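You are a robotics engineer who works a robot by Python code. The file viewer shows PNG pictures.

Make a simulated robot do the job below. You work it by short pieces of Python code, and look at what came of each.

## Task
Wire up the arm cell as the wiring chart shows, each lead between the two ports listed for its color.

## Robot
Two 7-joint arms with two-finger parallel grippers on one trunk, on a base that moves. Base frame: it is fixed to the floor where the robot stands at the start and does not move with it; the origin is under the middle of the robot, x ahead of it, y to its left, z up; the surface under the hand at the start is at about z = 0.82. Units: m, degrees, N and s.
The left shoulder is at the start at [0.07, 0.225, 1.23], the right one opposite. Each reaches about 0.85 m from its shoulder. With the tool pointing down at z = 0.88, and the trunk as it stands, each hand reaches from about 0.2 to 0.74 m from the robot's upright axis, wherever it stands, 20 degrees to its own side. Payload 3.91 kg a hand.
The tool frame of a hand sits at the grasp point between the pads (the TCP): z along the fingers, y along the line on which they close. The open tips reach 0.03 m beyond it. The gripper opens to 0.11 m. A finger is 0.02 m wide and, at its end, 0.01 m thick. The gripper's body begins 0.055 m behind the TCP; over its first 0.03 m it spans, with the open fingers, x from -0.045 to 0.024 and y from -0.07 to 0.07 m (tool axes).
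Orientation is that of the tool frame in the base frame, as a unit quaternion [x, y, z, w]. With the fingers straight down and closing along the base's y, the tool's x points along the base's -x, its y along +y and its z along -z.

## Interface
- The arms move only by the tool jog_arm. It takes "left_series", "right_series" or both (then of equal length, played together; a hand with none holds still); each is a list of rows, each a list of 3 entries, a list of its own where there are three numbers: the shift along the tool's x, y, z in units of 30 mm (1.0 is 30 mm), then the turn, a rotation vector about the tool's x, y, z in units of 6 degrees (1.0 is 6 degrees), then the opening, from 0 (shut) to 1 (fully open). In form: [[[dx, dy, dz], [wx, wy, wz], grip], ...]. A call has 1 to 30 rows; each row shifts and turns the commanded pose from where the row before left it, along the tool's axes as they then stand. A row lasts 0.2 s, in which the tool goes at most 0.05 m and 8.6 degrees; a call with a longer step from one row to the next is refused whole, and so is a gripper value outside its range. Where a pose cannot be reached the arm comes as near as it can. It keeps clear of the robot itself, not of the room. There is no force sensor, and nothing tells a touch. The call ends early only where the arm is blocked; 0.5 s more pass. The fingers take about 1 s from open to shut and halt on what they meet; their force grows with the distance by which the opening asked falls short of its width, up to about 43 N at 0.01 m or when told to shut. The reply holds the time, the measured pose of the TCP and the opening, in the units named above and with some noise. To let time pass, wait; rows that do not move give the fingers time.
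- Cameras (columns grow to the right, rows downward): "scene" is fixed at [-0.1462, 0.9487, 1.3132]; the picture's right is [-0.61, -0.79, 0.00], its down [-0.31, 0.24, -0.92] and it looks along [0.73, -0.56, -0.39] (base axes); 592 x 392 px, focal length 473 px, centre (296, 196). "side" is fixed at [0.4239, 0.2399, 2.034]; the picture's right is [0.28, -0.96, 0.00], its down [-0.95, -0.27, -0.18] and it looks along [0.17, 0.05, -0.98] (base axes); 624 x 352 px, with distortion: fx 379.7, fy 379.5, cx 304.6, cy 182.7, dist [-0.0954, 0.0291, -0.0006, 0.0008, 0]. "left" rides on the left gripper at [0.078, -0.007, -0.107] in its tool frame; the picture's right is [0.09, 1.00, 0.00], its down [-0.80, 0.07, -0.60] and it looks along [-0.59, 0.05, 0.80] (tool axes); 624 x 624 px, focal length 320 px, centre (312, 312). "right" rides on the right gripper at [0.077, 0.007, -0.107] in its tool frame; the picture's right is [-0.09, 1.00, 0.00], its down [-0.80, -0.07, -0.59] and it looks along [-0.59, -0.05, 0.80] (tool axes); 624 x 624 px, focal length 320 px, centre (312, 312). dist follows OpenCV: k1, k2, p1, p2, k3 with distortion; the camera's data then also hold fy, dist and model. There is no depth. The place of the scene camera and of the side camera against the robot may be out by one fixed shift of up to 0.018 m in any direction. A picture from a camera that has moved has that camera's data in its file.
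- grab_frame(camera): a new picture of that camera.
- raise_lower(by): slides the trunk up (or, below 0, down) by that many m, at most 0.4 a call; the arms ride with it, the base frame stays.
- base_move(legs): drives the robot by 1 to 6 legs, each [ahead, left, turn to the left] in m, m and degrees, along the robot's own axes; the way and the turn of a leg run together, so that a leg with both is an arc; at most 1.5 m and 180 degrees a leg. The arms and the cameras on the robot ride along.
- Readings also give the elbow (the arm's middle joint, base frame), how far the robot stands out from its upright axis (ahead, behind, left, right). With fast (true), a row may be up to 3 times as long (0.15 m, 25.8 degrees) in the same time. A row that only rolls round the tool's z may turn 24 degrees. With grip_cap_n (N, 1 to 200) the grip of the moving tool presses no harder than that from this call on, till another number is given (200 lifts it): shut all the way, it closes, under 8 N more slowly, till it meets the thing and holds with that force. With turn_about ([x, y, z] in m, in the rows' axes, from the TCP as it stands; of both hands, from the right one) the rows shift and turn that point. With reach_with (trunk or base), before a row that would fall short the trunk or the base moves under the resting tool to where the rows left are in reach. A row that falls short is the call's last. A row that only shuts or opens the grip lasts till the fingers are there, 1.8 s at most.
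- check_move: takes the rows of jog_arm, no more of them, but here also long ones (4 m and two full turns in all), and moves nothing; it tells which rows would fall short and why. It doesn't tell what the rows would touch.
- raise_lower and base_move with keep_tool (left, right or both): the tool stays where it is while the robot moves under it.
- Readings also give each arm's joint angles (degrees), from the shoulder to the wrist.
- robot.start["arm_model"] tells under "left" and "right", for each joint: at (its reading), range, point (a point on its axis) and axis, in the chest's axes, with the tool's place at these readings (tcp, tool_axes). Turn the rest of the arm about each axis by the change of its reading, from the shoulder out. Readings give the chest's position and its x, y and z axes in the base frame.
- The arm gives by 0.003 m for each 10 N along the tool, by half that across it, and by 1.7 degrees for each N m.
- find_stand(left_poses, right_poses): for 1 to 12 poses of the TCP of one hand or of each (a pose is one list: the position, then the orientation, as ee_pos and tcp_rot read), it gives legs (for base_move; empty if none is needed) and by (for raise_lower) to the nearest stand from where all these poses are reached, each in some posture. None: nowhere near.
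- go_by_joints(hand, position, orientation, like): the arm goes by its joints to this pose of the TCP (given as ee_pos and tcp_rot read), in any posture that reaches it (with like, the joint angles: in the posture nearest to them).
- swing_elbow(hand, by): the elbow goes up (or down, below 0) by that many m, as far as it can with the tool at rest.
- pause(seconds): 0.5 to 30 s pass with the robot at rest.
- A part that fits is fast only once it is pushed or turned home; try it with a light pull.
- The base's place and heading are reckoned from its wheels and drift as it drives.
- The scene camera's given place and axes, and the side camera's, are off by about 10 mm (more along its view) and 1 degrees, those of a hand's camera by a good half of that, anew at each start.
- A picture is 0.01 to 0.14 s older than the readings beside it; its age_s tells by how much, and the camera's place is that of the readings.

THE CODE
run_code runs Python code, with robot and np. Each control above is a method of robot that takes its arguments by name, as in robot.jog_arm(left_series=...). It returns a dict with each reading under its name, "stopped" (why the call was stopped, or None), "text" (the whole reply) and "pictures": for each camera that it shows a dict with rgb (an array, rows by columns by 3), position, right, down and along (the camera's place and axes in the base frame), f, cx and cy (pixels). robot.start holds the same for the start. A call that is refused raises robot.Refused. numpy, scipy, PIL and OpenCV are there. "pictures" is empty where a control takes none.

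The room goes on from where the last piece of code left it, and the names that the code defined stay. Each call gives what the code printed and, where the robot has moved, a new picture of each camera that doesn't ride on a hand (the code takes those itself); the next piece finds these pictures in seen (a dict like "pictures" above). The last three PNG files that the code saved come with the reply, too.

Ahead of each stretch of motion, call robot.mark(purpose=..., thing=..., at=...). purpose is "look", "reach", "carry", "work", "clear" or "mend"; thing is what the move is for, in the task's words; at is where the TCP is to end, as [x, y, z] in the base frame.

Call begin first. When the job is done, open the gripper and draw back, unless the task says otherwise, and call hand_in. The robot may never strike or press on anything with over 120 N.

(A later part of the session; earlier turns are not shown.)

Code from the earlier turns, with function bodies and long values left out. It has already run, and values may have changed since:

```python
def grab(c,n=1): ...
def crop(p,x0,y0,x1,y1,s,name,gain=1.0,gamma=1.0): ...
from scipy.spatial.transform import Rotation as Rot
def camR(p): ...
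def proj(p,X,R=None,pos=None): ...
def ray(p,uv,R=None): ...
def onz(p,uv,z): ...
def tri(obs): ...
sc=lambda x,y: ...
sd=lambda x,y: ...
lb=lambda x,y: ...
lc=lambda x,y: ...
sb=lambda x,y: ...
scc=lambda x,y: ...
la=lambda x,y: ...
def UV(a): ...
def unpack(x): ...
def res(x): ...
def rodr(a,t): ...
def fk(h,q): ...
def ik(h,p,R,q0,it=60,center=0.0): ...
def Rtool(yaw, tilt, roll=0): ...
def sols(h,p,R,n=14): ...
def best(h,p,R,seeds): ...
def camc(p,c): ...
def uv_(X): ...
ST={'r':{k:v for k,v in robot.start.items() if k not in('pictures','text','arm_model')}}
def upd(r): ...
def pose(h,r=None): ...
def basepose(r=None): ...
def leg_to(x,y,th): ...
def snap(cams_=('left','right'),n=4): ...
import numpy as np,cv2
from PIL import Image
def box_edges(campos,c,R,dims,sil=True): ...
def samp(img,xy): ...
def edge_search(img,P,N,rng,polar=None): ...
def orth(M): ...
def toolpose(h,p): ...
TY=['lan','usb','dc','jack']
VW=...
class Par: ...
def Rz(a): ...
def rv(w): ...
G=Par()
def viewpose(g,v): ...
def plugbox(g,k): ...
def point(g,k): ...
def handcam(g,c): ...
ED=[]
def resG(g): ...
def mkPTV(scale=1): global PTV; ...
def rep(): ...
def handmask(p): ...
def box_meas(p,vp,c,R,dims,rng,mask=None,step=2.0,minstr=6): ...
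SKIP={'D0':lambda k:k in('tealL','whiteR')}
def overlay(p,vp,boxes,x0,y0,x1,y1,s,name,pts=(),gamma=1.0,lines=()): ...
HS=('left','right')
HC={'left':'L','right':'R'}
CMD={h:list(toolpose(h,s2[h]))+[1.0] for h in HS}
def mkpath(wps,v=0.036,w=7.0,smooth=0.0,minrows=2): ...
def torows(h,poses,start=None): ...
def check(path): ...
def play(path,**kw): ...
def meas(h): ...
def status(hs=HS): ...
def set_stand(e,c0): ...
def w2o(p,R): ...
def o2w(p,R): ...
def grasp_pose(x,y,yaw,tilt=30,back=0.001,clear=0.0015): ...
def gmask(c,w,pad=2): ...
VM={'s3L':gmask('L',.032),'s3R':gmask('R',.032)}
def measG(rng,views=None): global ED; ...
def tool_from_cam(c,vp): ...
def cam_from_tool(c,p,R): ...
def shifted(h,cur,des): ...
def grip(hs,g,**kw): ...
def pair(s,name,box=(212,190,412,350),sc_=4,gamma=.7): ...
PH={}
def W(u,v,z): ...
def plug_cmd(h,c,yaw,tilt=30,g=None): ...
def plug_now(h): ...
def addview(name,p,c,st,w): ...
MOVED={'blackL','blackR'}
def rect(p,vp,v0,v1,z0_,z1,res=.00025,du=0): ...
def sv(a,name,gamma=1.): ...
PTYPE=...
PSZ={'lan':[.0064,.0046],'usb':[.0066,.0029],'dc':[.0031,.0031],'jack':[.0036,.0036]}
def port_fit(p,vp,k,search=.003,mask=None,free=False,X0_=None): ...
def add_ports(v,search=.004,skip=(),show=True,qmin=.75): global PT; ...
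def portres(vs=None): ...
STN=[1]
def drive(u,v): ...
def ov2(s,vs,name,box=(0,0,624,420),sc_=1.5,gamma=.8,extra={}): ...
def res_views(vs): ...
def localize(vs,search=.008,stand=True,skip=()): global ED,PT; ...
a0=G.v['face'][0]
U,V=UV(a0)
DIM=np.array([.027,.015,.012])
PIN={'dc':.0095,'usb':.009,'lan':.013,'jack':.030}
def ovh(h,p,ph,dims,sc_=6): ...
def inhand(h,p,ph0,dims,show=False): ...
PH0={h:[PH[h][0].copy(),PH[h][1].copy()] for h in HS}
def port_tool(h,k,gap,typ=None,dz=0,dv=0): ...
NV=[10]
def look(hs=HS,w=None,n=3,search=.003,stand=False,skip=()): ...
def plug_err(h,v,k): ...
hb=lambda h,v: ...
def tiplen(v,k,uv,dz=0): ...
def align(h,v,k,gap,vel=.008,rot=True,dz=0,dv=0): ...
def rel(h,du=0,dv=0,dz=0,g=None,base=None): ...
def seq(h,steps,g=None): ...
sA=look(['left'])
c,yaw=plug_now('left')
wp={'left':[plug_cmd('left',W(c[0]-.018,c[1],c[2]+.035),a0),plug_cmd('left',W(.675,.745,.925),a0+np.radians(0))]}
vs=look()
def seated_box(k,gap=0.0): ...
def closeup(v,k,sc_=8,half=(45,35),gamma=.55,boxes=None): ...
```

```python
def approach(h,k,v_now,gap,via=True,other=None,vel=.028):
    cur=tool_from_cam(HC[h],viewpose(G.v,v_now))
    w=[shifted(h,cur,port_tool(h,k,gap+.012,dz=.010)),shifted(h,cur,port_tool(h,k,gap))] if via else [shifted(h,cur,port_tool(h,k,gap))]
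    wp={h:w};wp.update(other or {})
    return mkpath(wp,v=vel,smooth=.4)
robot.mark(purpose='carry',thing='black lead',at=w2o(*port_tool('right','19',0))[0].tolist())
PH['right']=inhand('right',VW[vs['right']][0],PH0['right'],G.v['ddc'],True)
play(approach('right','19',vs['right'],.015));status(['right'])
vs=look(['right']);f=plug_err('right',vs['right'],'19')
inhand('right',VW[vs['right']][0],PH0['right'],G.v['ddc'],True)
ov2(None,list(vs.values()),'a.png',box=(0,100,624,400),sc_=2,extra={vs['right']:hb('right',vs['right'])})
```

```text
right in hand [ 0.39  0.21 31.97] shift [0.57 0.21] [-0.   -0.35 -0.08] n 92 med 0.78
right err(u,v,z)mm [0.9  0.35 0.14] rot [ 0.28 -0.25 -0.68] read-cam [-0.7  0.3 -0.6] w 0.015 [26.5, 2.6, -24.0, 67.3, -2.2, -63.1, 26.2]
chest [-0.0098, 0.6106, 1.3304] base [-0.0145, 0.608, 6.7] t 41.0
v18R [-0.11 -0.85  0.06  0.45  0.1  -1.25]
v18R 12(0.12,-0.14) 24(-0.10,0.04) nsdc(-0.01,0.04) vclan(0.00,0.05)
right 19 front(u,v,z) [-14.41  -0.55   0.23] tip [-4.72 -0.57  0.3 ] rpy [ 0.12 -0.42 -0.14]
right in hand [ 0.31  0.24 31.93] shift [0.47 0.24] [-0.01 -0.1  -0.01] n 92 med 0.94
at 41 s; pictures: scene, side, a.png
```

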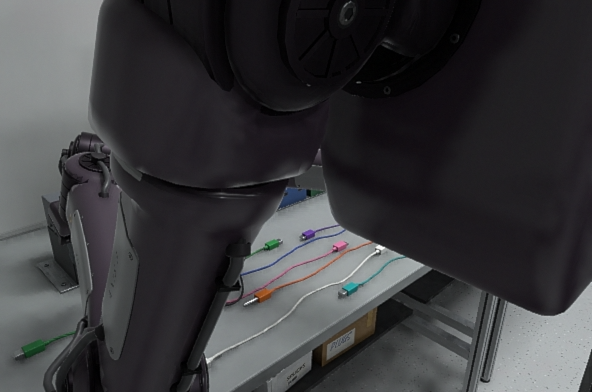

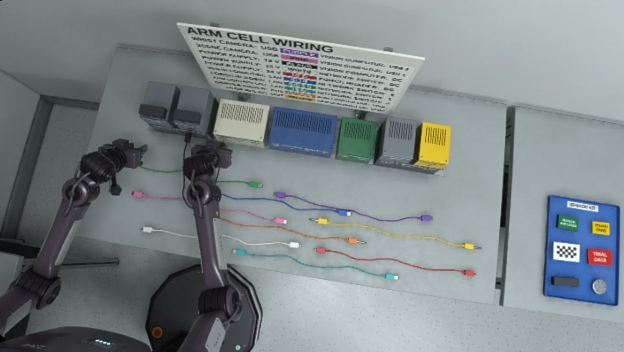

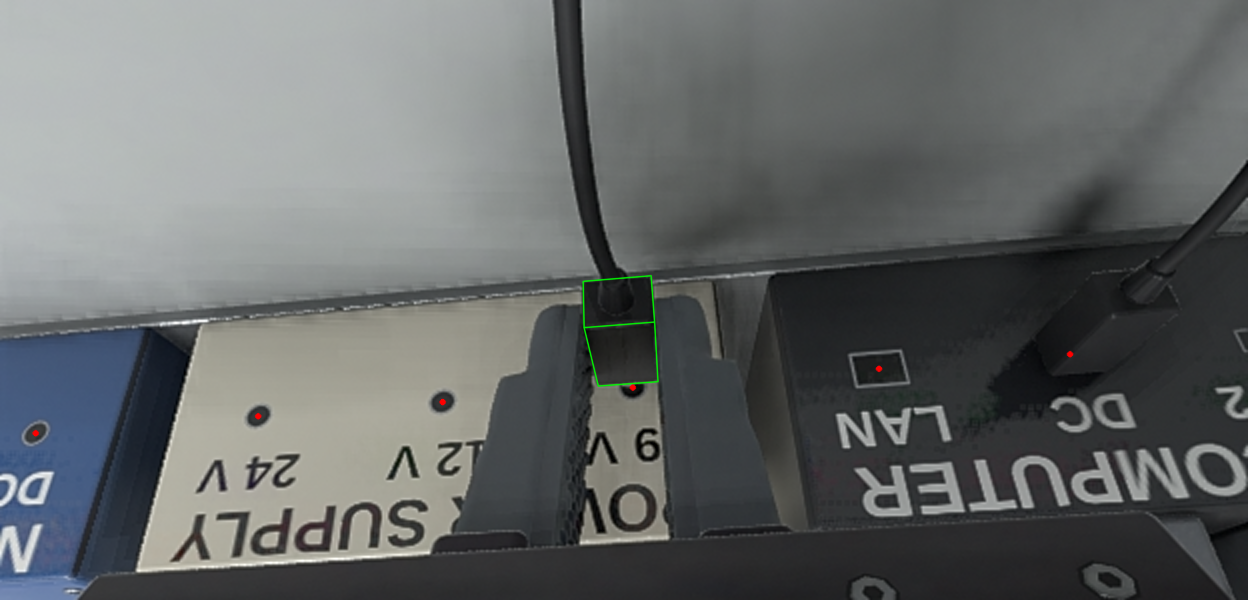

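```python
USED={'vcdc'}
robot.mark(purpose='work',thing='black lead',at=w2o(*port_tool('right','19',0))[0].tolist())
dv,dz=-f[1]*.8,-f[2]*.8
play(seq('right',[(2,dv,dz),(5,dv,dz),(8.5,dv,dz),(12,dv,dz),(-f[0],dv,dz)]));status(['right'])
vs=look(['right'],skip=USED);plug_err('right',vs['right'],'19')
play(seq('right',[(2,0,0),(4,0,0)]));status(['right'])
vs=look(['right'],skip=USED);plug_err('right',vs['right'],'19')
inhand('right',VW[vs['right']][0],PH0['right'],G.v['ddc'],True)
```

```text
right err(u,v,z)mm [-3.88  2.64  1.43] rot [ 0.13  0.42 -0.58] read-cam [ 0.5 -2.1  0.8] w 0.015 [29.3, 1.4, -23.4, 62.9, -2.7, -62.3, 25.9]
chest [-0.0114, 0.6095, 1.3307] base [-0.0147, 0.608, 6.7] t 42.2
v19R [ 0.25 -2.09  1.19 -1.21 -0.31 -0.4 ]
v19R 12(0.11,0.01) 24(-0.10,-0.05) vclan(-0.04,0.03)
right 19 front(u,v,z) [-4.66  0.3   0.14] tip [5.04 0.28 0.1 ] rpy [-0.    0.27 -0.12]
right err(u,v,z)mm [-4.24  1.07  1.12] rot [ 0.22  0.33 -0.69] read-cam [0.2 0.5 0.9] w 0.015 [30.3, 1.0, -23.3, 61.5, -2.7, -61.9, 25.8]
chest [-0.0112, 0.6095, 1.3307] base [-0.0146, 0.608, 6.7] t 42.8
v20R [0. 0. 0. 0. 0. 0.]
v20R 12(0.00,0.00) 24(0.00,0.00) vclan(0.00,0.00)
right 19 front(u,v,z) [-0.36  0.2   0.1 ] tip [9.34 0.19 0.07] rpy [ 0.07  0.16 -0.1 ]
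right in hand [ 0.4   0.23 31.97] shift [0.57 0.23] [-0.01 -0.31 -0.02] n 86 med 0.58
at 43 s; pictures: scene, side
```

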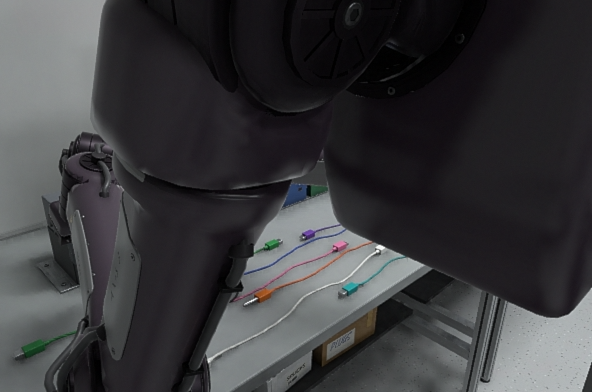

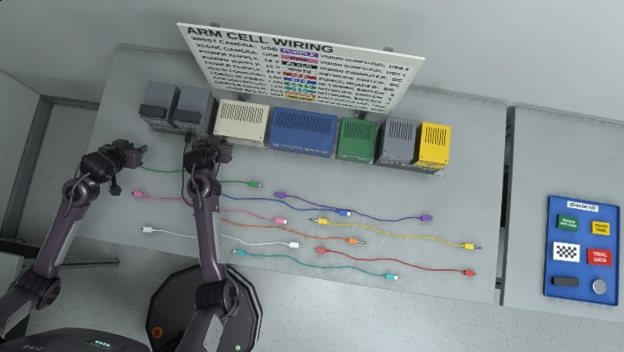

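```python
import scipy.optimize as so
class _S: pass
def least_squares(f,x,**kw):
    x=np.array(x,float)
    for _ in range(kw.get('max_nfev',8)):
        r=f(x);J=np.stack([(f(x+e*1e-3)-r)/1e-3 for e in np.eye(len(x))],1);d=-np.linalg.solve(J.T@J+1e-6*np.eye(len(x)),J.T@r)
        d*=min(1,.6/max(np.abs(d).max(),1e-9));x=x+d
        if np.abs(d).max()<.005:break
    o=_S();o.x=x;return o
localize([vs['right']],.003,False,USED);plug_err('right',vs['right'],'19')
play(seq('right',[(1.5,0,0),(3,0,0)]));status(['right'])
vs=look(['right'],skip=USED);plug_err('right',vs['right'],'19')
inhand('right',VW[vs['right']][0],PH0['right'],G.v['ddc'],True)
```

```text
v20R [-0.14 -0.89 -0.19  0.22  0.06  0.14]
v20R 12(0.17,0.05) 24(-0.11,-0.03) vclan(-0.05,-0.02)
right 19 front(u,v,z) [-0.18  0.26  0.12] tip [9.52 0.24 0.09] rpy [ 0.04  0.15 -0.14]
right err(u,v,z)mm [-6.3   0.73  0.79] rot [ 0.04  0.68 -0.74] read-cam [0.6 0.9 0.1] w 0.015 [30.7, 0.9, -23.2, 60.7, -2.9, -62.0, 25.7]
chest [-0.0136, 0.6092, 1.3296] base [-0.0146, 0.608, 6.7] t 43.5
v21R [-0.13  0.04 -0.33  0.53  0.18 -0.68]
v21R 12(0.05,0.05) 24(-0.05,-0.02) vclan(0.01,-0.02)
right 19 front(u,v,z) [-0.07  0.32  0.09] tip [9.62 0.29 0.  ] rpy [-0.12  0.51 -0.14]
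right in hand [ 0.4   0.25 31.97] shift [0.57 0.25] [-0.01 -0.31 -0.01] n 86 med 0.56
at 44 s; pictures: scene, side
```

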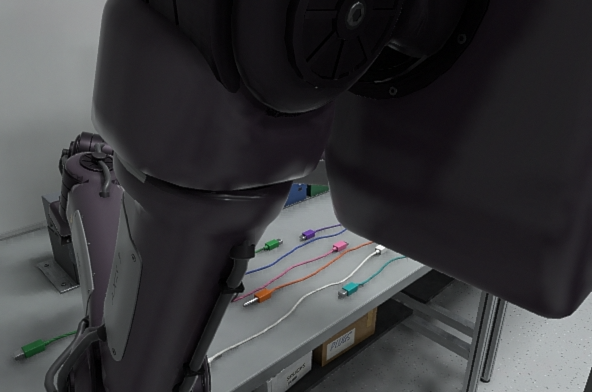

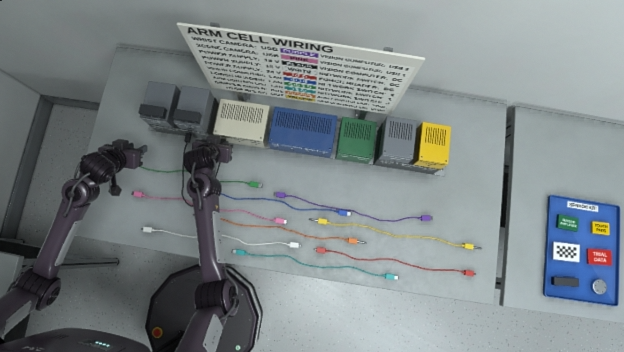

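```python
play(seq('right',[(-3.5,0,0),(-7,0,0),(-9,0,0)]))
vs=look(['right'],skip=USED);f=plug_err('right',vs['right'],'19')
assert f[0]>-.7
USED.add('19')
robot.mark(purpose='clear',thing='black lead',at=W(.67,.44,.95).tolist())
play(seq('right',[(2,0,0),(2,0,0),(2,0,0)],g=.034/.11))
c,yaw=plug_now('right')
wp={'right':[plug_cmd('right',W(c[0]-.016,c[1],c[2]+.032),a0),plug_cmd('right',W(.68,.44,.925),a0)]}
play(mkpath(wp,v=.03,smooth=.5));status()
vs=look(skip=USED)
def seat_fit(k,views,show=True):
    Q=Par();Q.add('t',np.zeros(3),[.004,.0002,.0002]);Q.add('r',np.zeros(3),[.02,.01,.01]);b0=seated_box(k)
    bx=lambda g:(point(G.v,k)+W(*g['t'])-Rz(a0)@rv(g['r'])[:,0]*DIM[0]/2,Rz(a0)@rv(g['r']),DIM)
    for rng in(3,2,1.5):
        ms=[(v,viewpose(G.v,v),box_meas(VW[v][0],viewpose(G.v,v),*bx(Q.v),rng,VM[v],step=1.0,minstr=3)) for v in views];ms=[m for m in ms if m[2] is not None and len(m[2][0])]
        def f(g):
            cc_,R,d=bx(g);return np.concatenate([((proj(VW[v][0],cc_+(o[0]*d/2)@R.T,*vp)-o[1])*o[2]).sum(1)/.5 for v,vp,o in ms])
        r=Q.solve(f,it=2,c=1.5)
    if show:print(k,views,'t',(Q.v['t']*1e3).round(2),'+-',(Q.sd['t'][0]*1e3).round(2),'r',np.degrees(Q.v['r']).round(1),len(r),np.median(np.abs(r)).round(2))
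    return bx(Q.v)
for k in('vcdc','19'):
    for v in vs.values(): seat_fit(k,[v])
seat_fit('vcdc',['v17L']);seat_fit('vcdc',['v17R']);seat_fit('vcdc',['v18R']);seat_fit('vcdc',['v21R'])
Image.fromarray(np.concatenate([np.concatenate([closeup(v,k,6) for v in vs.values()]+[closeup(vs['right'],k,6,boxes=[])],1) for k in('vcdc','19')],0)).save('a.png')
```

```text
v22R [ 0.24 -1.05  0.28 -0.24 -0.42  0.4 ]
v22R 12(0.13,0.04) 24(-0.08,-0.04) vclan(-0.05,-0.01)
right 19 front(u,v,z) [-0.15  0.27  0.06] tip [9.55 0.25 0.13] rpy [-0.01 -0.38 -0.09]
left err(u,v,z)mm [ 1.8   1.47 -0.63] rot [ 0.16 -0.2  -0.07] read-cam [-1.3  0.3  0.9] w 0.0337 [16.8, 7.9, -18.4, 90.8, -11.6, -75.1, 30.8]
right err(u,v,z)mm [ 1.8   0.88 -0.01] rot [ 0.07  0.15 -0.38] read-cam [ 1.3  0.1 -0.8] w 0.0339 [14.9, 5.9, -11.5, 91.4, -9.4, -75.3, 22.2]
chest [-0.0098, 0.6103, 1.3307] base [-0.0145, 0.608, 6.7] t 47.1
v23L [-0.59  0.25 -0.45  0.4   0.73  0.32]
v23R [ 1.29 -2.01  0.32 -0.62 -0.51 -1.85]
v23L usb2(0.00,0.05) vclan(-0.06,-0.02) scene(0.07,-0.00)
v23R 12(0.07,0.04) nsdc(-0.05,-0.00) ns1(-0.01,-0.00) ns2(-0.04,-0.01) vclan(0.08,-0.04) scene(-0.06,0.01)
vcdc ['v23L'] t [-0.12 -0.02 -0.01] +- 0.3 r [-0.7  0.1 -0.5] 77 0.36
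vcdc ['v23R'] t [-0.2  -0.05  0.04] +- 0.21 r [ 1.3 -1.4  0.4] 84 0.44
19 ['v23L'] t [-0.32 -0.05  0.06] +- 0.21 r [0.5 0.1 0. ] 54 0.12
19 ['v23R'] t [-0.2  -0.1  -0.01] +- 0.3 r [-0.2 -0.  -0.2] 88 0.15
vcdc ['v17L'] t [-0.09 -0.04 -0.02] +- 0.3 r [-0.6  0.  -0.6] 77 0.33
vcdc ['v17R'] t [-0.32  0.01  0.01] +- 0.22 r [-0.3 -0.2  0.5] 87 0.31
vcdc ['v18R'] t [-0.22 -0.1  -0.01] +- 0.22 r [-0.3 -0.6  0. ] 143 0.29
vcdc ['v21R'] t [-0.07  0.02 -0.07] +- 0.19 r [-0.8 -0.6  0.3] 169 0.32
at 47 s; pictures: scene, side, a.png
```

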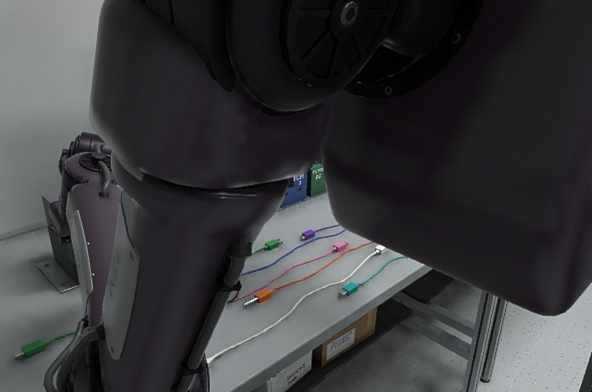

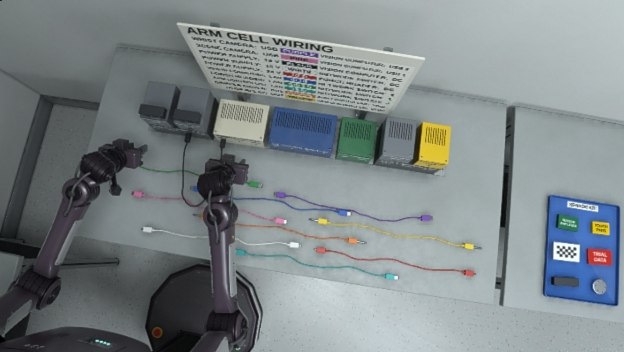

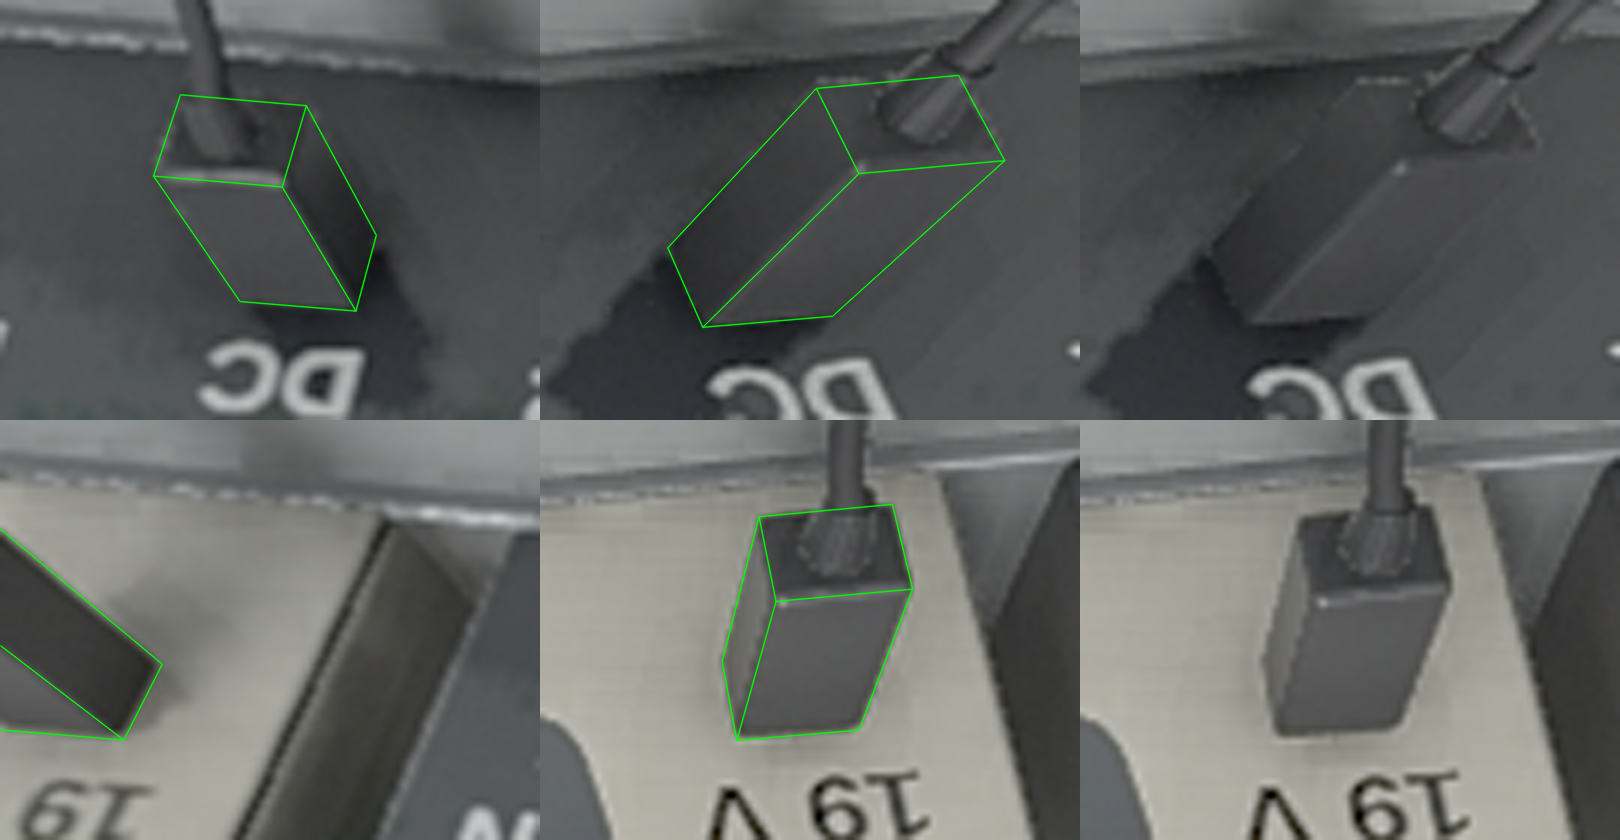

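```python
VNOW=dict(vs)
def goto_world(h,des,g=None,ref=None):
    return (*w2o(*des),g)
def pregrasp(col,up=.028,op={'left':.032,'right':.032},mid=True,keys=None,tilt=30,vmid=.04):
    wp={}
    for h,k in (keys or {'left':col+'L','right':col+'R'}).items():
        p,R=w2o(*grasp_pose(*G.v[k],tilt=tilt));p=p+[0,0,up]
        p0,R0_=CMD[h][:2];Rm=R0_@rv(Rot.from_matrix(R0_.T@R).as_rotvec()*.7);pm=p0+(p-p0)*.75;pm[2]=max(pm[2],p[2]+vmid)
        wp[h]=([(pm,Rm,op[h]/.11)] if mid else [])+[(p,R,op[h]/.11)]
    return wp
wp=pregrasp('green');path=mkpath(wp,smooth=1.0);ck=check(path);print(len(path['left']),ck);assert ck.startswith('every')
robot.mark(purpose='reach',thing='green lead',at=(wp['left'][-1][0]-[0,0,.028]).tolist())
play(path);status()
def look_plugs(keys,search=3,n=3,ports=True):
    """new views of both hands, and a local fit of the views and the lying plugs"""
    global ED
    NV[0]+=1;s=snap(tuple(keys),n);vs={}
    for h in keys:
        v='v%d%s'%(NV[0],HC[h]);addview(v,s[h],HC[h],STN[0],ST['r'][h+'_width']);SKIP[v]=lambda k,m=frozenset(MOVED):k in m;vs[h]=v
        # average in the separate TCP reading
        pc,Rc_=toolpose(h,s[h]);pr,Rr=pose(h);d=((pr-pc)*.35)@camR(s[h]);G.add('e'+v,np.r_[0,0,0,d],[1.3e-3]*3+[.55e-3]*3)
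        if ports: add_ports(v,.003,USED,show=False)
    mkPTV(4);return vs
def fit_plugs(views,ks,rngs=(3,2,1.5),free=None):
    for rng in rngs:
        measG(rng,views);seen_={k for v,l in ED for k,_ in l[0]}
        G.solve(res_views(views),keys=['e'+v for v in views]+[k for k in (free or ks) if k in seen_],it=2,c=1.5)
    for k in ks: print(k,uv_([*G.v[k][:2],0])[:2],np.degrees(G.v[k][2]-a0).round(1))
    for v in views: print(v,(G.v['e'+v]*1e3).round(2))
vp_=look_plugs(HS);print(uv_([*G.v['greenL'][:2],0]),uv_([*G.v['greenR'][:2],0]))
fit_plugs(['s7L','s7R','v11R']+list(vp_.values()),['greenL','greenR'])
ov2(None,list(vp_.values()),'a.png',box=(60,60,560,400),sc_=1.8)
```

```text
15 every row is in reach
left err(u,v,z)mm [ 1.    0.12 -0.96] rot [-0.19  0.02 -0.  ] read-cam [ 0.3 -1.8  0.8] w 0.0321 [34.6, 10.8, -43.3, 59.4, 35.3, -97.5, 84.0]
right err(u,v,z)mm [-0.87  1.96 -1.36] rot [ 0.05  0.02 -0.28] read-cam [-0.8 -0.8 -1.2] w 0.0319 [36.7, 7.1, -47.6, 55.9, 41.5, -99.5, 83.0]
chest [-0.0095, 0.6102, 1.3306] base [-0.0145, 0.608, 6.7] t 51.2
[0.633  0.8619 0.    ] [0.6312 0.3912 0.    ]
greenL [0.6331 0.8619] 90.0
greenR [0.6311 0.3912] -89.9
s7L [-0.5  -0.05 -0.52 -0.2   0.17  0.27]
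s7R [-1.74  0.43  0.85  0.11  0.33 -0.46]
v11R [-1.23 -0.05 -0.96  1.72 -1.   -0.76]
v24L [-0.83  0.72  0.44  0.14  0.38  0.38]
v24R [-0.04 -0.24 -0.57 -0.22  1.15 -0.23]
at 51 s; pictures: scene, side, a.png
```

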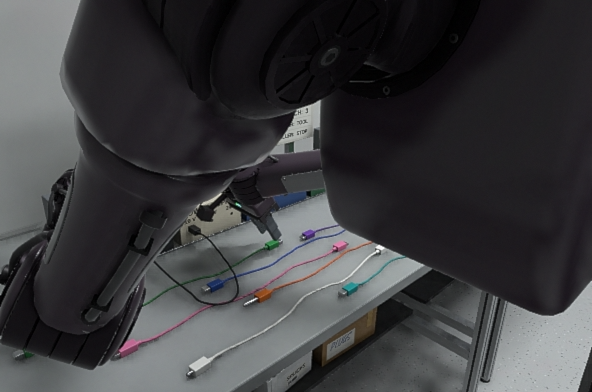

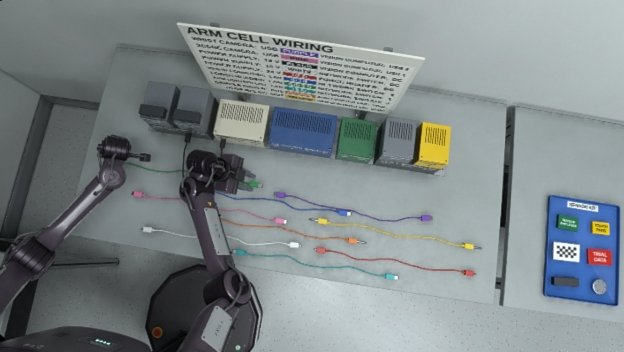

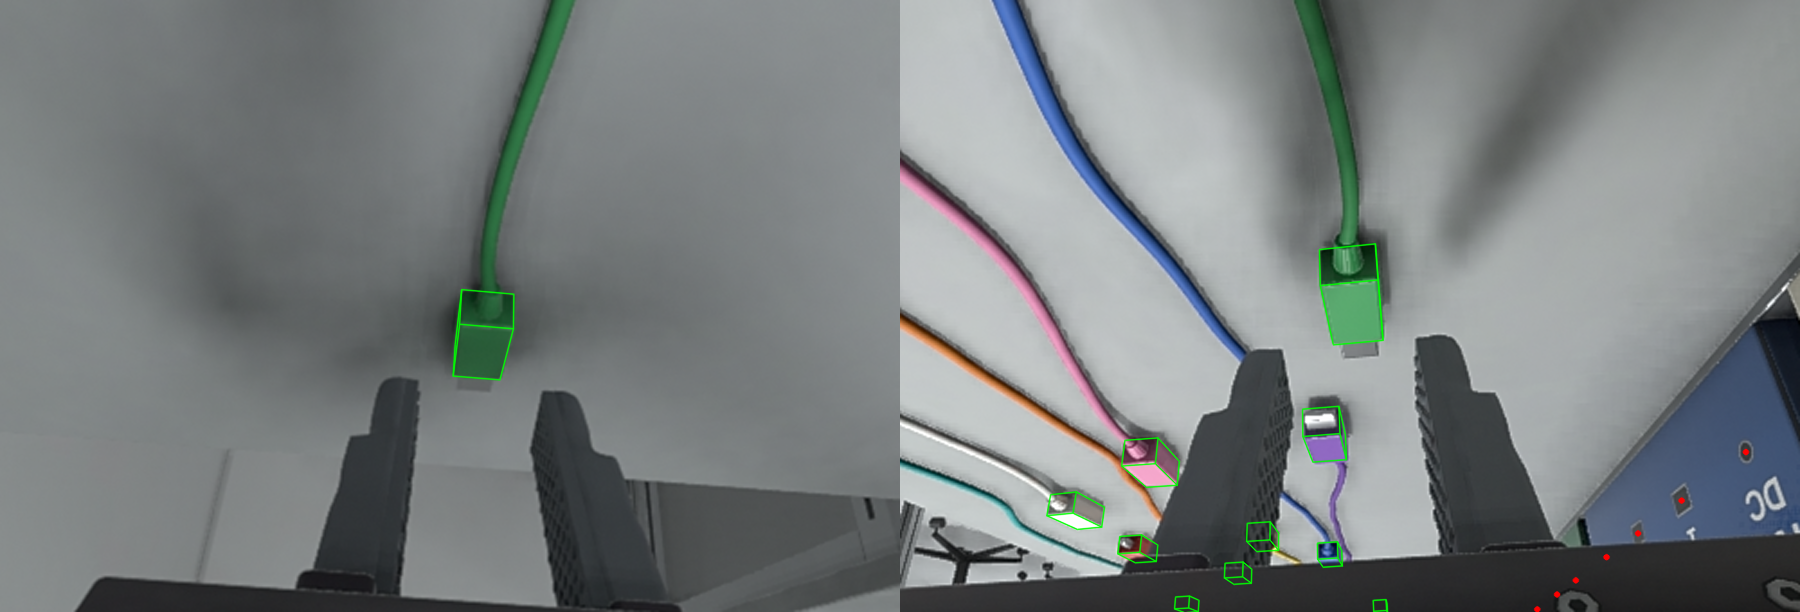

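```python
def pick(keys,vpre,extra=(),tilt=30,clear=.001,back=.0005):
    wp={}
    for h,k in keys.items():
        cur=tool_from_cam(HC[h],viewpose(G.v,vpre[h]));wp[h]=[shifted(h,cur,grasp_pose(*G.v[k],tilt=tilt,clear=clear,back=back))]
    play(mkpath(wp,v=.014))
    vg=look_plugs(tuple(keys));fit_plugs(list(extra)+list(vpre.values())+list(vg.values()),list(keys.values()),rngs=(3,1.5))
    for h,k in keys.items():
        p,R=tool_from_cam(HC[h],viewpose(G.v,vg[h]));c,Rp,d=plugbox(G.v,k);PH0[h]=[(c-p)@R,R.T@Rp];print(h,'before closing',(PH0[h][0]*1e3).round(2))
        assert abs(PH0[h][0][1])<.004 and PH0[h][0][2]<.034
    grip(tuple(keys),0.0);MOVED.update(keys.values());s=snap(tuple(keys),3);ims=[]
    for h,k in keys.items():
        HELD[h]=k;PH[h]=inhand(h,s[h],PH0[h],DIM,True);ims.append(ovh(h,s[h],PH[h],DIM,5));print(h,'width',ST['r'][h+'_width'])
    return vg,np.concatenate(ims,1)
HELD={}
vg,im=pick({'left':'greenL','right':'greenR'},vp_,['s7L','s7R','v11R']);Image.fromarray(im).save('a.png')
def lift_path(vb,pts):
    wp={}
    for h,sg in(('left',1),('right',-1)):
        c,yaw=plug_now(h);wp[h]=[plug_cmd(h,W(c[0]-.004,c[1]-sg*.003,c[2]+.028),yaw)]+[plug_cmd(h,W(u,vb+sg*dv,z),a0+sg*np.radians(y)) for u,dv,z,y in pts]
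    return wp
wp=lift_path(.62,[(.57,.215,.90,65),(.515,.185,.925,35),(.53,.135,1.0,0)])
path=mkpath(wp,v=.03,smooth=.8);print(len(path['left']),check(path))
```

```text
greenL [0.6332 0.8619] 90.0
greenR [0.6311 0.3912] -89.7
s7L [-0.39 -0.21 -0.36 -0.17  0.22  0.33]
s7R [-1.86  0.42  0.87  0.12  0.28 -0.47]
v11R [-1.38 -0.17 -0.9   1.76 -1.05 -0.79]
v24L [-0.83  0.64  0.42  0.06  0.39  0.39]
v24R [-0.07  0.12 -0.58 -0.35  1.13 -0.27]
v25L [-0.67  0.73  0.16  0.66  0.24  0.19]
v25R [-0.78 -2.4  -1.6   0.66  0.63  0.63]
left before closing [ 0.01  0.31 30.82]
right before closing [ 0.27 -0.52 28.99]
left in hand [-0.26 -0.28 30.65] shift [-0.32 -0.28] [-0.02  0.14  0.13] n 55 med 0.7
left width 0.0148
right in hand [ 0.75  0.08 29.26] shift [0.55 0.08] [ 0.03  0.66 -0.2 ] n 96 med 1.09
right width 0.0145
16 every row is in reach
at 54 s; pictures: scene, side, a.png
```

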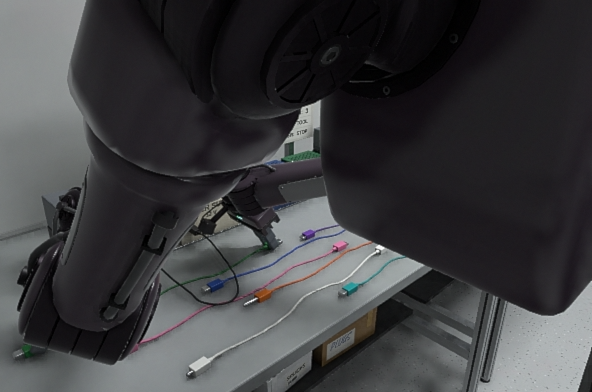

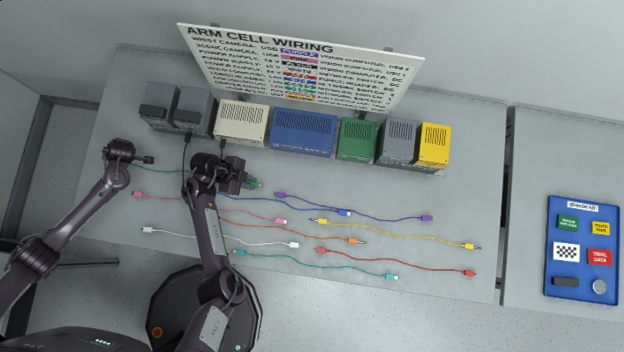

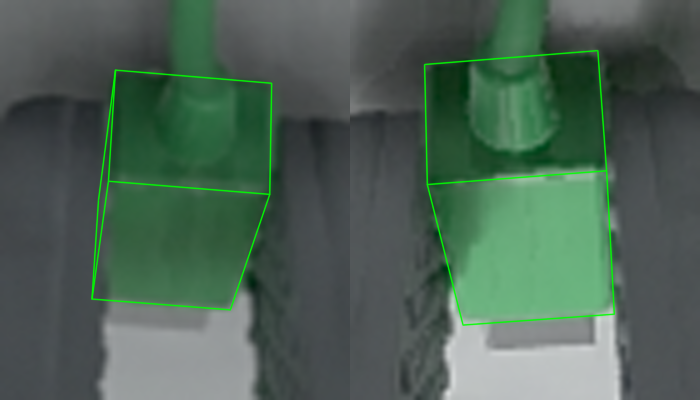

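```python
def res_views(vs):
    def f(g):
        r=[];bx={}
        for v in vs:
            vp=viewpose(g,v)
            if v in PTV:
                ks,uv,sg=PTV[v];r.append(((proj(VW[v][0],np.array([point(g,k) for k in ks]),*vp)-uv)/sg[:,None]).ravel())
            for v2,lst in ED:
                if v2==v:
                    for k,_ in lst[0]:
                        if k not in bx: bx[k]=plugbox(g,k)
                    X=np.concatenate([bx[k][0]+(loc*bx[k][2]/2)@bx[k][1].T for k,loc in lst[0]])
                    r.append((((proj(VW[v][0],X,*vp)-lst[1])*lst[2]).sum(1)+(g['b'+v][0] if 'b'+v in g else 0))/1.0)
        return np.concatenate(r) if r else np.zeros(0)
    return f
def fit_plugs(views,ks,rngs=(3,2,1.5),free=None,quiet=False):
    for v in views:
        if 'b'+v not in G.v: G.add('b'+v,0.,.4)
    for rng in rngs:
        measG(rng,views);seen_={k for v,l in ED for k,_ in l[0]}
        G.solve(res_views(views),keys=['e'+v for v in views]+['b'+v for v in views]+[k for k in (free or ks) if k in seen_],it=2,c=1.0)
    for k in ks: print(k,uv_([*G.v[k][:2],0])[:2],np.degrees(G.v[k][2]-a0).round(1))
    if not quiet:
        for v in views[-4:]: print(v,(G.v['e'+v]*1e3).round(2),G.v['b'+v].round(2))
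for t in TY: G.v['d'+t]=DIM.copy()
def ph_from(h,v,k):
    p,R=tool_from_cam(HC[h],viewpose(G.v,v));c,Rp,d=plugbox(G.v,k);return [(c-p)@R,R.T@Rp]
fit_plugs(['s7L','s7R','v11R']+list(vp_.values())+list(vg.values()),['greenL','greenR'])
for h,k in(('left','greenL'),('right','greenR')): PH0[h]=ph_from(h,vg[h],k);print(PH0[h][0]*1e3)
fit_plugs(['s1L','s1R','s2L','s2R','s3L','s3R','s4L','s4R'],['blackL','blackR'])
print(ph_from('left','s4L','blackL')[0]*1e3,ph_from('right','s4R','blackR')[0]*1e3)
robot.mark(purpose='carry',thing='green lead',at=wp['left'][-1][0].tolist())
play(path);status()
```

```text
greenL [0.6334 0.8619] 90.1
greenR [0.6312 0.3911] -89.7
v24L [-0.69  0.51  0.21 -0.07  0.35  0.2 ] [0.04]
v24R [-0.28 -0.15 -0.38 -0.25  1.09 -0.3 ] [0.17]
v25L [-0.58  0.7   0.16  0.63  0.17  0.26] [0.06]
v25R [-0.38 -1.03 -0.26  0.51  0.76  0.01] [0.18]
[ 0.0757  0.1731 30.6918]
[-0.094  -0.5357 29.5901]
blackL [0.649  0.2186] 90.5
blackR [ 0.654  -0.2516] -88.9
s3L [ 2.01 -0.94 -1.4   0.57 -1.21  0.2 ] [0.06]
s3R [-0.34 -0.21 -0.44  0.13 -0.25  0.69] [0.13]
s4L [ 1.6  -0.53  0.37  0.45  0.5  -0.51] [0.04]
s4R [ 0.58  1.12  0.42  0.61  0.94 -0.27] [0.12]
[ 0.785   0.4493 31.018 ] [-0.2225  0.8999 31.8734]
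left err(u,v,z)mm [ 0.73  2.33 -0.35] rot [ 0.1  -0.01 -0.11] read-cam [ 0.   0.2 -0. ] w 0.0148 [-2.9, 16.1, -23.0, 127.4, 11.6, -90.9, 15.9]
right err(u,v,z)mm [-0.18  2.24  1.37] rot [ 0.21  0.16 -0.62] read-cam [-0.6  0.4  0.2] w 0.0145 [4.4, 22.2, -35.4, 126.0, 27.3, -93.0, 14.5]
chest [-0.0113, 0.6109, 1.3319] base [-0.0145, 0.608, 6.7] t 57.2
at 58 s; pictures: scene, side
```

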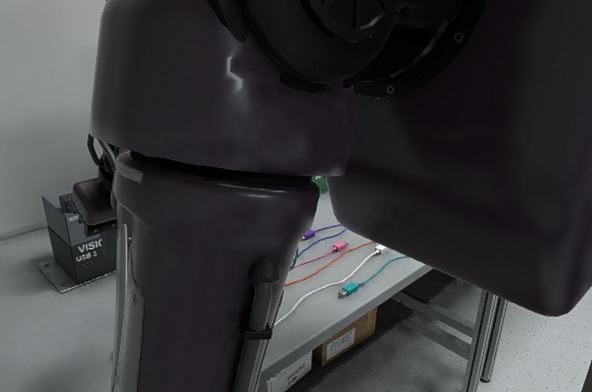

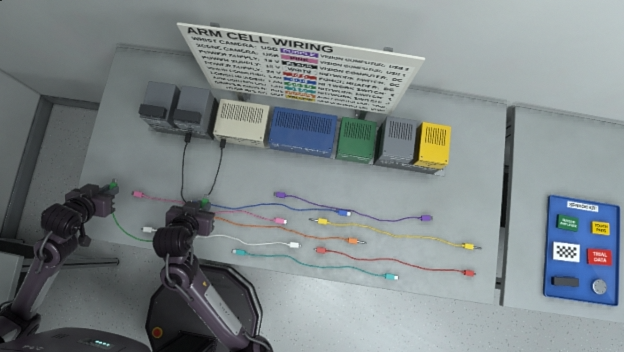

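```python
vs=look(skip=USED)
ov2(None,list(vs.values()),'a.png',gamma=.8)
D=snap(['side'],3)['side'];crop(D,90,110,330,290,5,'b.png')
```

```text
v26L [-0.04 -1.37 -0.27 -0.59  0.1   0.05]
v26R [-0.01 -0.31  0.3   0.3   0.   -0.48]
v26L usb2(-0.12,0.01) 12(0.07,0.03) 24(-0.06,-0.03) vclan(0.00,-0.02) scene(0.06,0.01)
v26R usb1(-0.02,0.01) usb2(0.00,0.06) 24(-0.05,-0.00) nsdc(0.03,-0.03) ns1(0.01,-0.03) ns2(-0.00,-0.03) ns3(-0.02,-0.01) frdc(0.02,0.00) frlan(-0.04,0.06) vclan(0.06,-0.02) wrist(0.01,0.01) scene(-0.01,-0.03)
at 58 s; pictures: a.png, b.png
```

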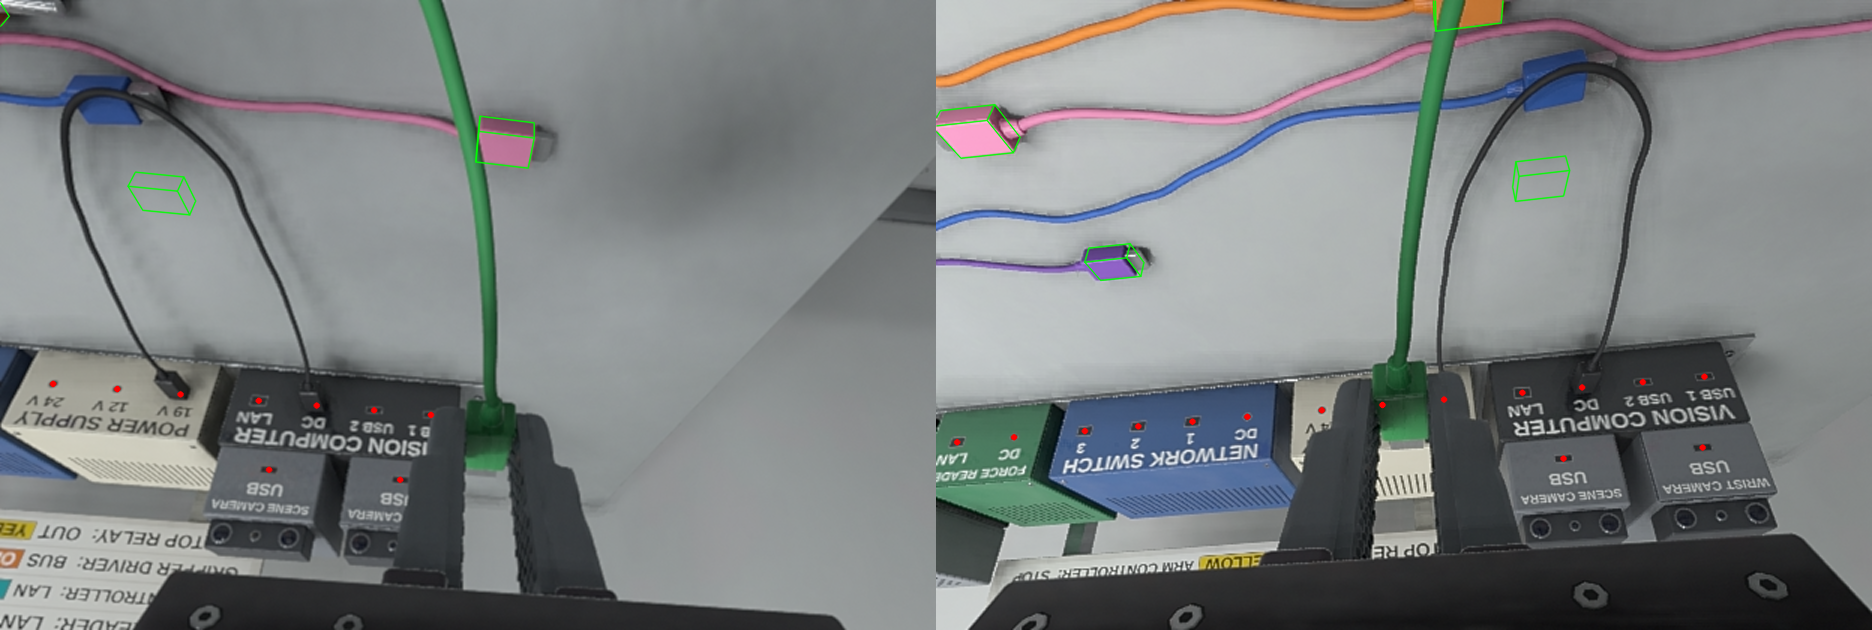

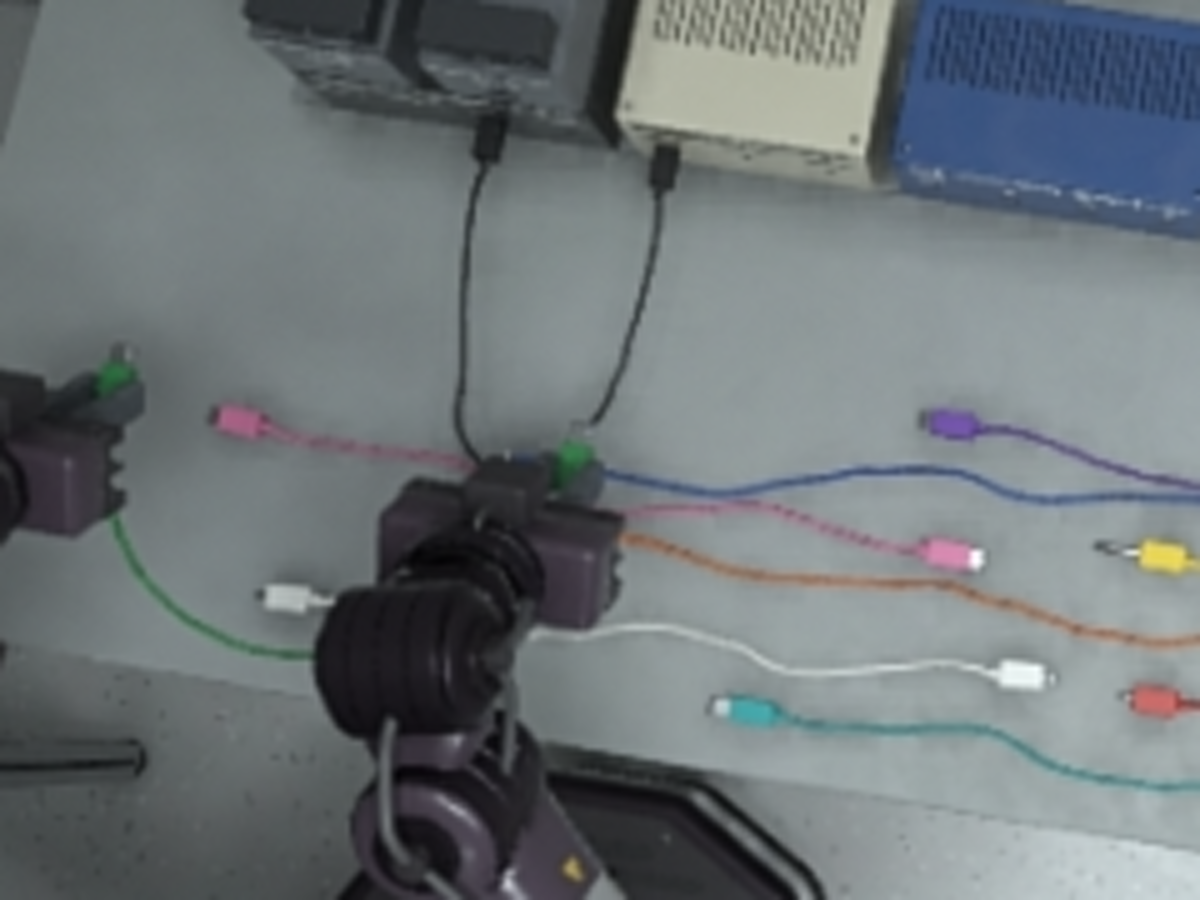

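```python
MOVED.add('blueL')
robot.mark(purpose='carry',thing='green lead',at=W(.52,.38,1.03).tolist())
drive(.062,.235)
vs=look(search=.008,stand=True,skip=USED);status()
for h in HS: inhand(h,VW[vs[h]][0],PH0[h],DIM,True)
ov2(None,list(vs.values()),'a.png',gamma=.8)
```

```text
leg [ 0.004 -0.374  0.   ] base now [0.0565 0.2411 0.    ] 0.42
st3 [-0.0003  0.0041 -0.0006]
v27L [-0.55 -0.59 -0.91 -0.17  0.18 -0.16]
v27R [ 0.88  0.06  0.14  0.14 -0.6   0.31]
v27L usb1(-0.06,0.06) usb2(-0.05,0.05) 24(-1.00,-0.55) nsdc(0.04,0.00) ns1(0.04,0.02) ns2(0.01,0.00) ns3(-0.00,0.05) frdc(0.06,0.02) frlan(-0.07,0.03) vclan(0.10,-0.00) wrist(0.05,-0.00) scene(0.04,-0.01)
v27R 12(-0.01,0.02) 24(-0.02,-0.01) nsdc(-0.01,0.02) ns1(0.04,-0.05) ns2(0.01,-0.01) ns3(-0.03,-0.03) tool(-0.00,0.06) stop(0.09,-0.07) bus(0.03,0.03) out(-0.08,-0.01)
left err(u,v,z)mm [ 8.44 -2.07 -0.9 ] rot [ 0.14  0.07 -0.13] read-cam [-0.4  2.8  0.4] w 0.0148 [-2.8, 16.4, -23.4, 127.4, 11.7, -91.0, 16.4]
right err(u,v,z)mm [ 6.58 -0.8   1.98] rot [ 0.22  0.01 -0.79] read-cam [ 0.2  3.  -0.2] w 0.0145 [4.4, 22.1, -35.2, 125.9, 27.3, -93.0, 14.3]
chest [0.0363, 0.2465, 1.3315] base [0.0272, 0.2428, 7.0] t 60.2
left in hand [-0.15 -0.04 30.55] shift [-0.26 -0.04] [-0.01  0.32  0.07] n 57 med 0.46
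right in hand [ 0.6   0.04 29.98] shift [0.8  0.04] [ 0.02  0.56 -0.21] n 98 med 0.69
at 60 s; pictures: scene, side, a.png
```

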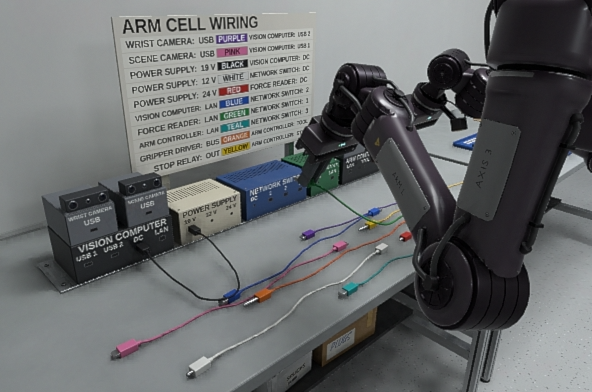

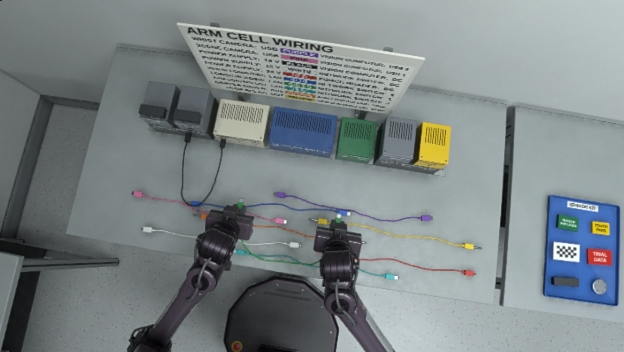

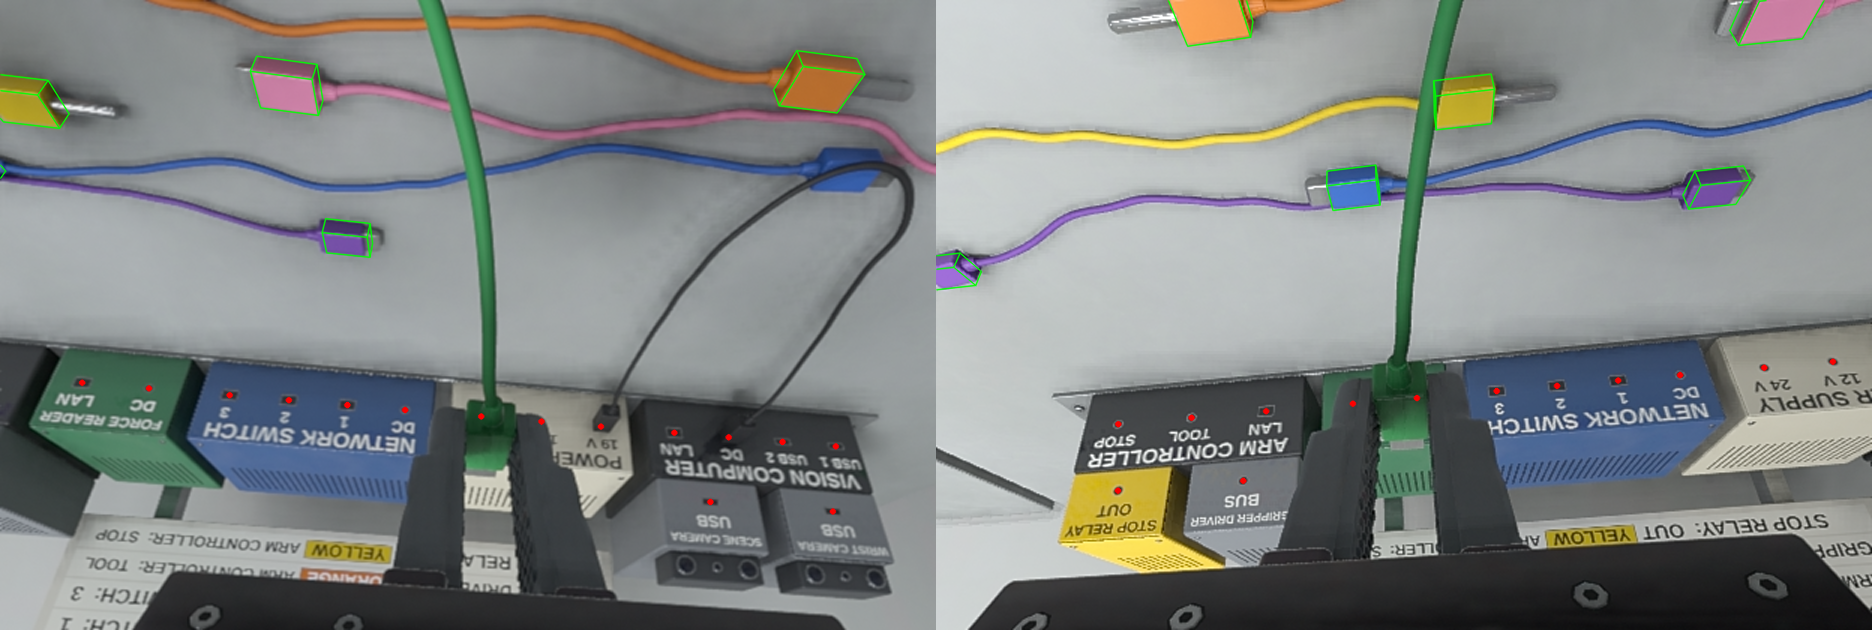

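```python
def resync(vs):
    for h,v in vs.items():
        p,R=w2o(*tool_from_cam(HC[h],viewpose(G.v,v)));CMD[h][0]=p;CMD[h][1]=R
resync(vs)
for h in HS:
    print(h,'pre-close picture:');inhand(h,VW[vg[h]][0],PH0[h],DIM,True)
    PH[h]=inhand(h,VW[vs[h]][0],PH0[h],DIM,True)
TG={'left':'ns1','right':'frlan'}
wp={h:[w2o(*port_tool(h,k,.06,dz=.085)),w2o(*port_tool(h,k,.030,dz=.012)),w2o(*port_tool(h,k,.020))] for h,k in TG.items()}
path=mkpath(wp,v=.032,smooth=.6);ck=check(path);print(len(path['left']),ck);assert ck.startswith('every')
robot.mark(purpose='carry',thing='green lead',at=w2o(*port_tool('left','ns1',0))[0].tolist())
play(path);status()
vs=look(skip=USED|set(TG.values()))
for h,k in TG.items(): plug_err(h,vs[h],k)
def tipbox(h,v,k):
    c,R,d=hb(h,v)[0];t=PTYPE[k];L_=PIN[t];w={'lan':(.0117,.008),'usb':(.012,.0045),'dc':(.0055,.0055),'jack':(.0063,.0063)}[t]
    return [(c,R,d),(c+R[:,0]*(d[0]/2+L_/2),R,np.array([L_,*w]))]
def ovins(vs,TG,name='a.png'):
    ims=[]
    for h,k in TG.items():
        v=vs[h];vp=viewpose(G.v,v);x,y=np.round(proj(VW[v][0],hb(h,v)[0][0],*vp)).astype(int);X=point(G.v,k);hv,hz=PSZ[PTYPE[k]]
        ln=[([X+V*i*hv+np.array([0,0,j*hz]) for i,j in((1,1),(1,-1),(-1,-1),(-1,1),(1,1))],(255,0,0))]
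        ims+=[overlay(VW[v][0],vp,tipbox(h,v,k),x-28,y-32,x+28,y+53,7,None,gamma=.7,lines=ln),overlay(VW[v][0],vp,[],x-28,y-32,x+28,y+53,7,None,gamma=.7)]
    Image.fromarray(np.concatenate(ims,1)).save(name)
ovins(vs,TG)
```

```text
left pre-close picture:
left in hand [ 0.07  0.11 30.69] shift [-0.    0.11] [-0.01  0.19  0.07] n 58 med 0.37
left in hand [-0.15 -0.04 30.55] shift [-0.26 -0.04] [-0.01  0.32  0.07] n 57 med 0.46
right pre-close picture:
right in hand [-0.07 -0.43 29.6 ] shift [ 0.03 -0.43] [-0.    0.1   0.26] n 92 med 0.59
right in hand [ 0.6   0.04 29.98] shift [0.8  0.04] [ 0.02  0.56 -0.21] n 98 med 0.69
11 every row is in reach
left err(u,v,z)mm [-0.6   2.   -0.41] rot [0.17 0.07 0.14] read-cam [0.3 0.8 0.4] w 0.0148 [27.2, -2.4, -30.8, 64.9, 8.6, -62.8, 22.8]
right err(u,v,z)mm [-0.83 -0.9  -0.7 ] rot [-0.22  0.11  0.11] read-cam [-1.8  1.3  0.3] w 0.0147 [18.8, -4.1, -4.5, 74.2, 10.8, -62.2, -6.2]
chest [0.0399, 0.2448, 1.3299] base [0.0272, 0.2425, 7.0] t 63.8
v28L [-0.77  0.5  -0.88 -0.99  0.81  0.1 ]
v28R [-0.89  0.91  0.5   0.25  1.18 -0.66]
v28L 12(0.02,0.02) 24(-0.02,-0.04) ns2(0.00,0.04) ns3(-0.12,-0.02) frdc(0.08,0.02)
v28R ns3(-0.00,0.02) frdc(0.07,0.01) aclan(-0.14,0.01) tool(0.07,-0.01)
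left ns1 front(u,v,z) [-20.11   1.31   0.42] tip [-8.11  1.35  0.42] rpy [0.14 0.03 0.18]
right frlan front(u,v,z) [-20.94  -0.6    0.74] tip [-8.94 -0.56  0.73] rpy [-0.17  0.06  0.15]
at 64 s; pictures: scene, side, a.png
```

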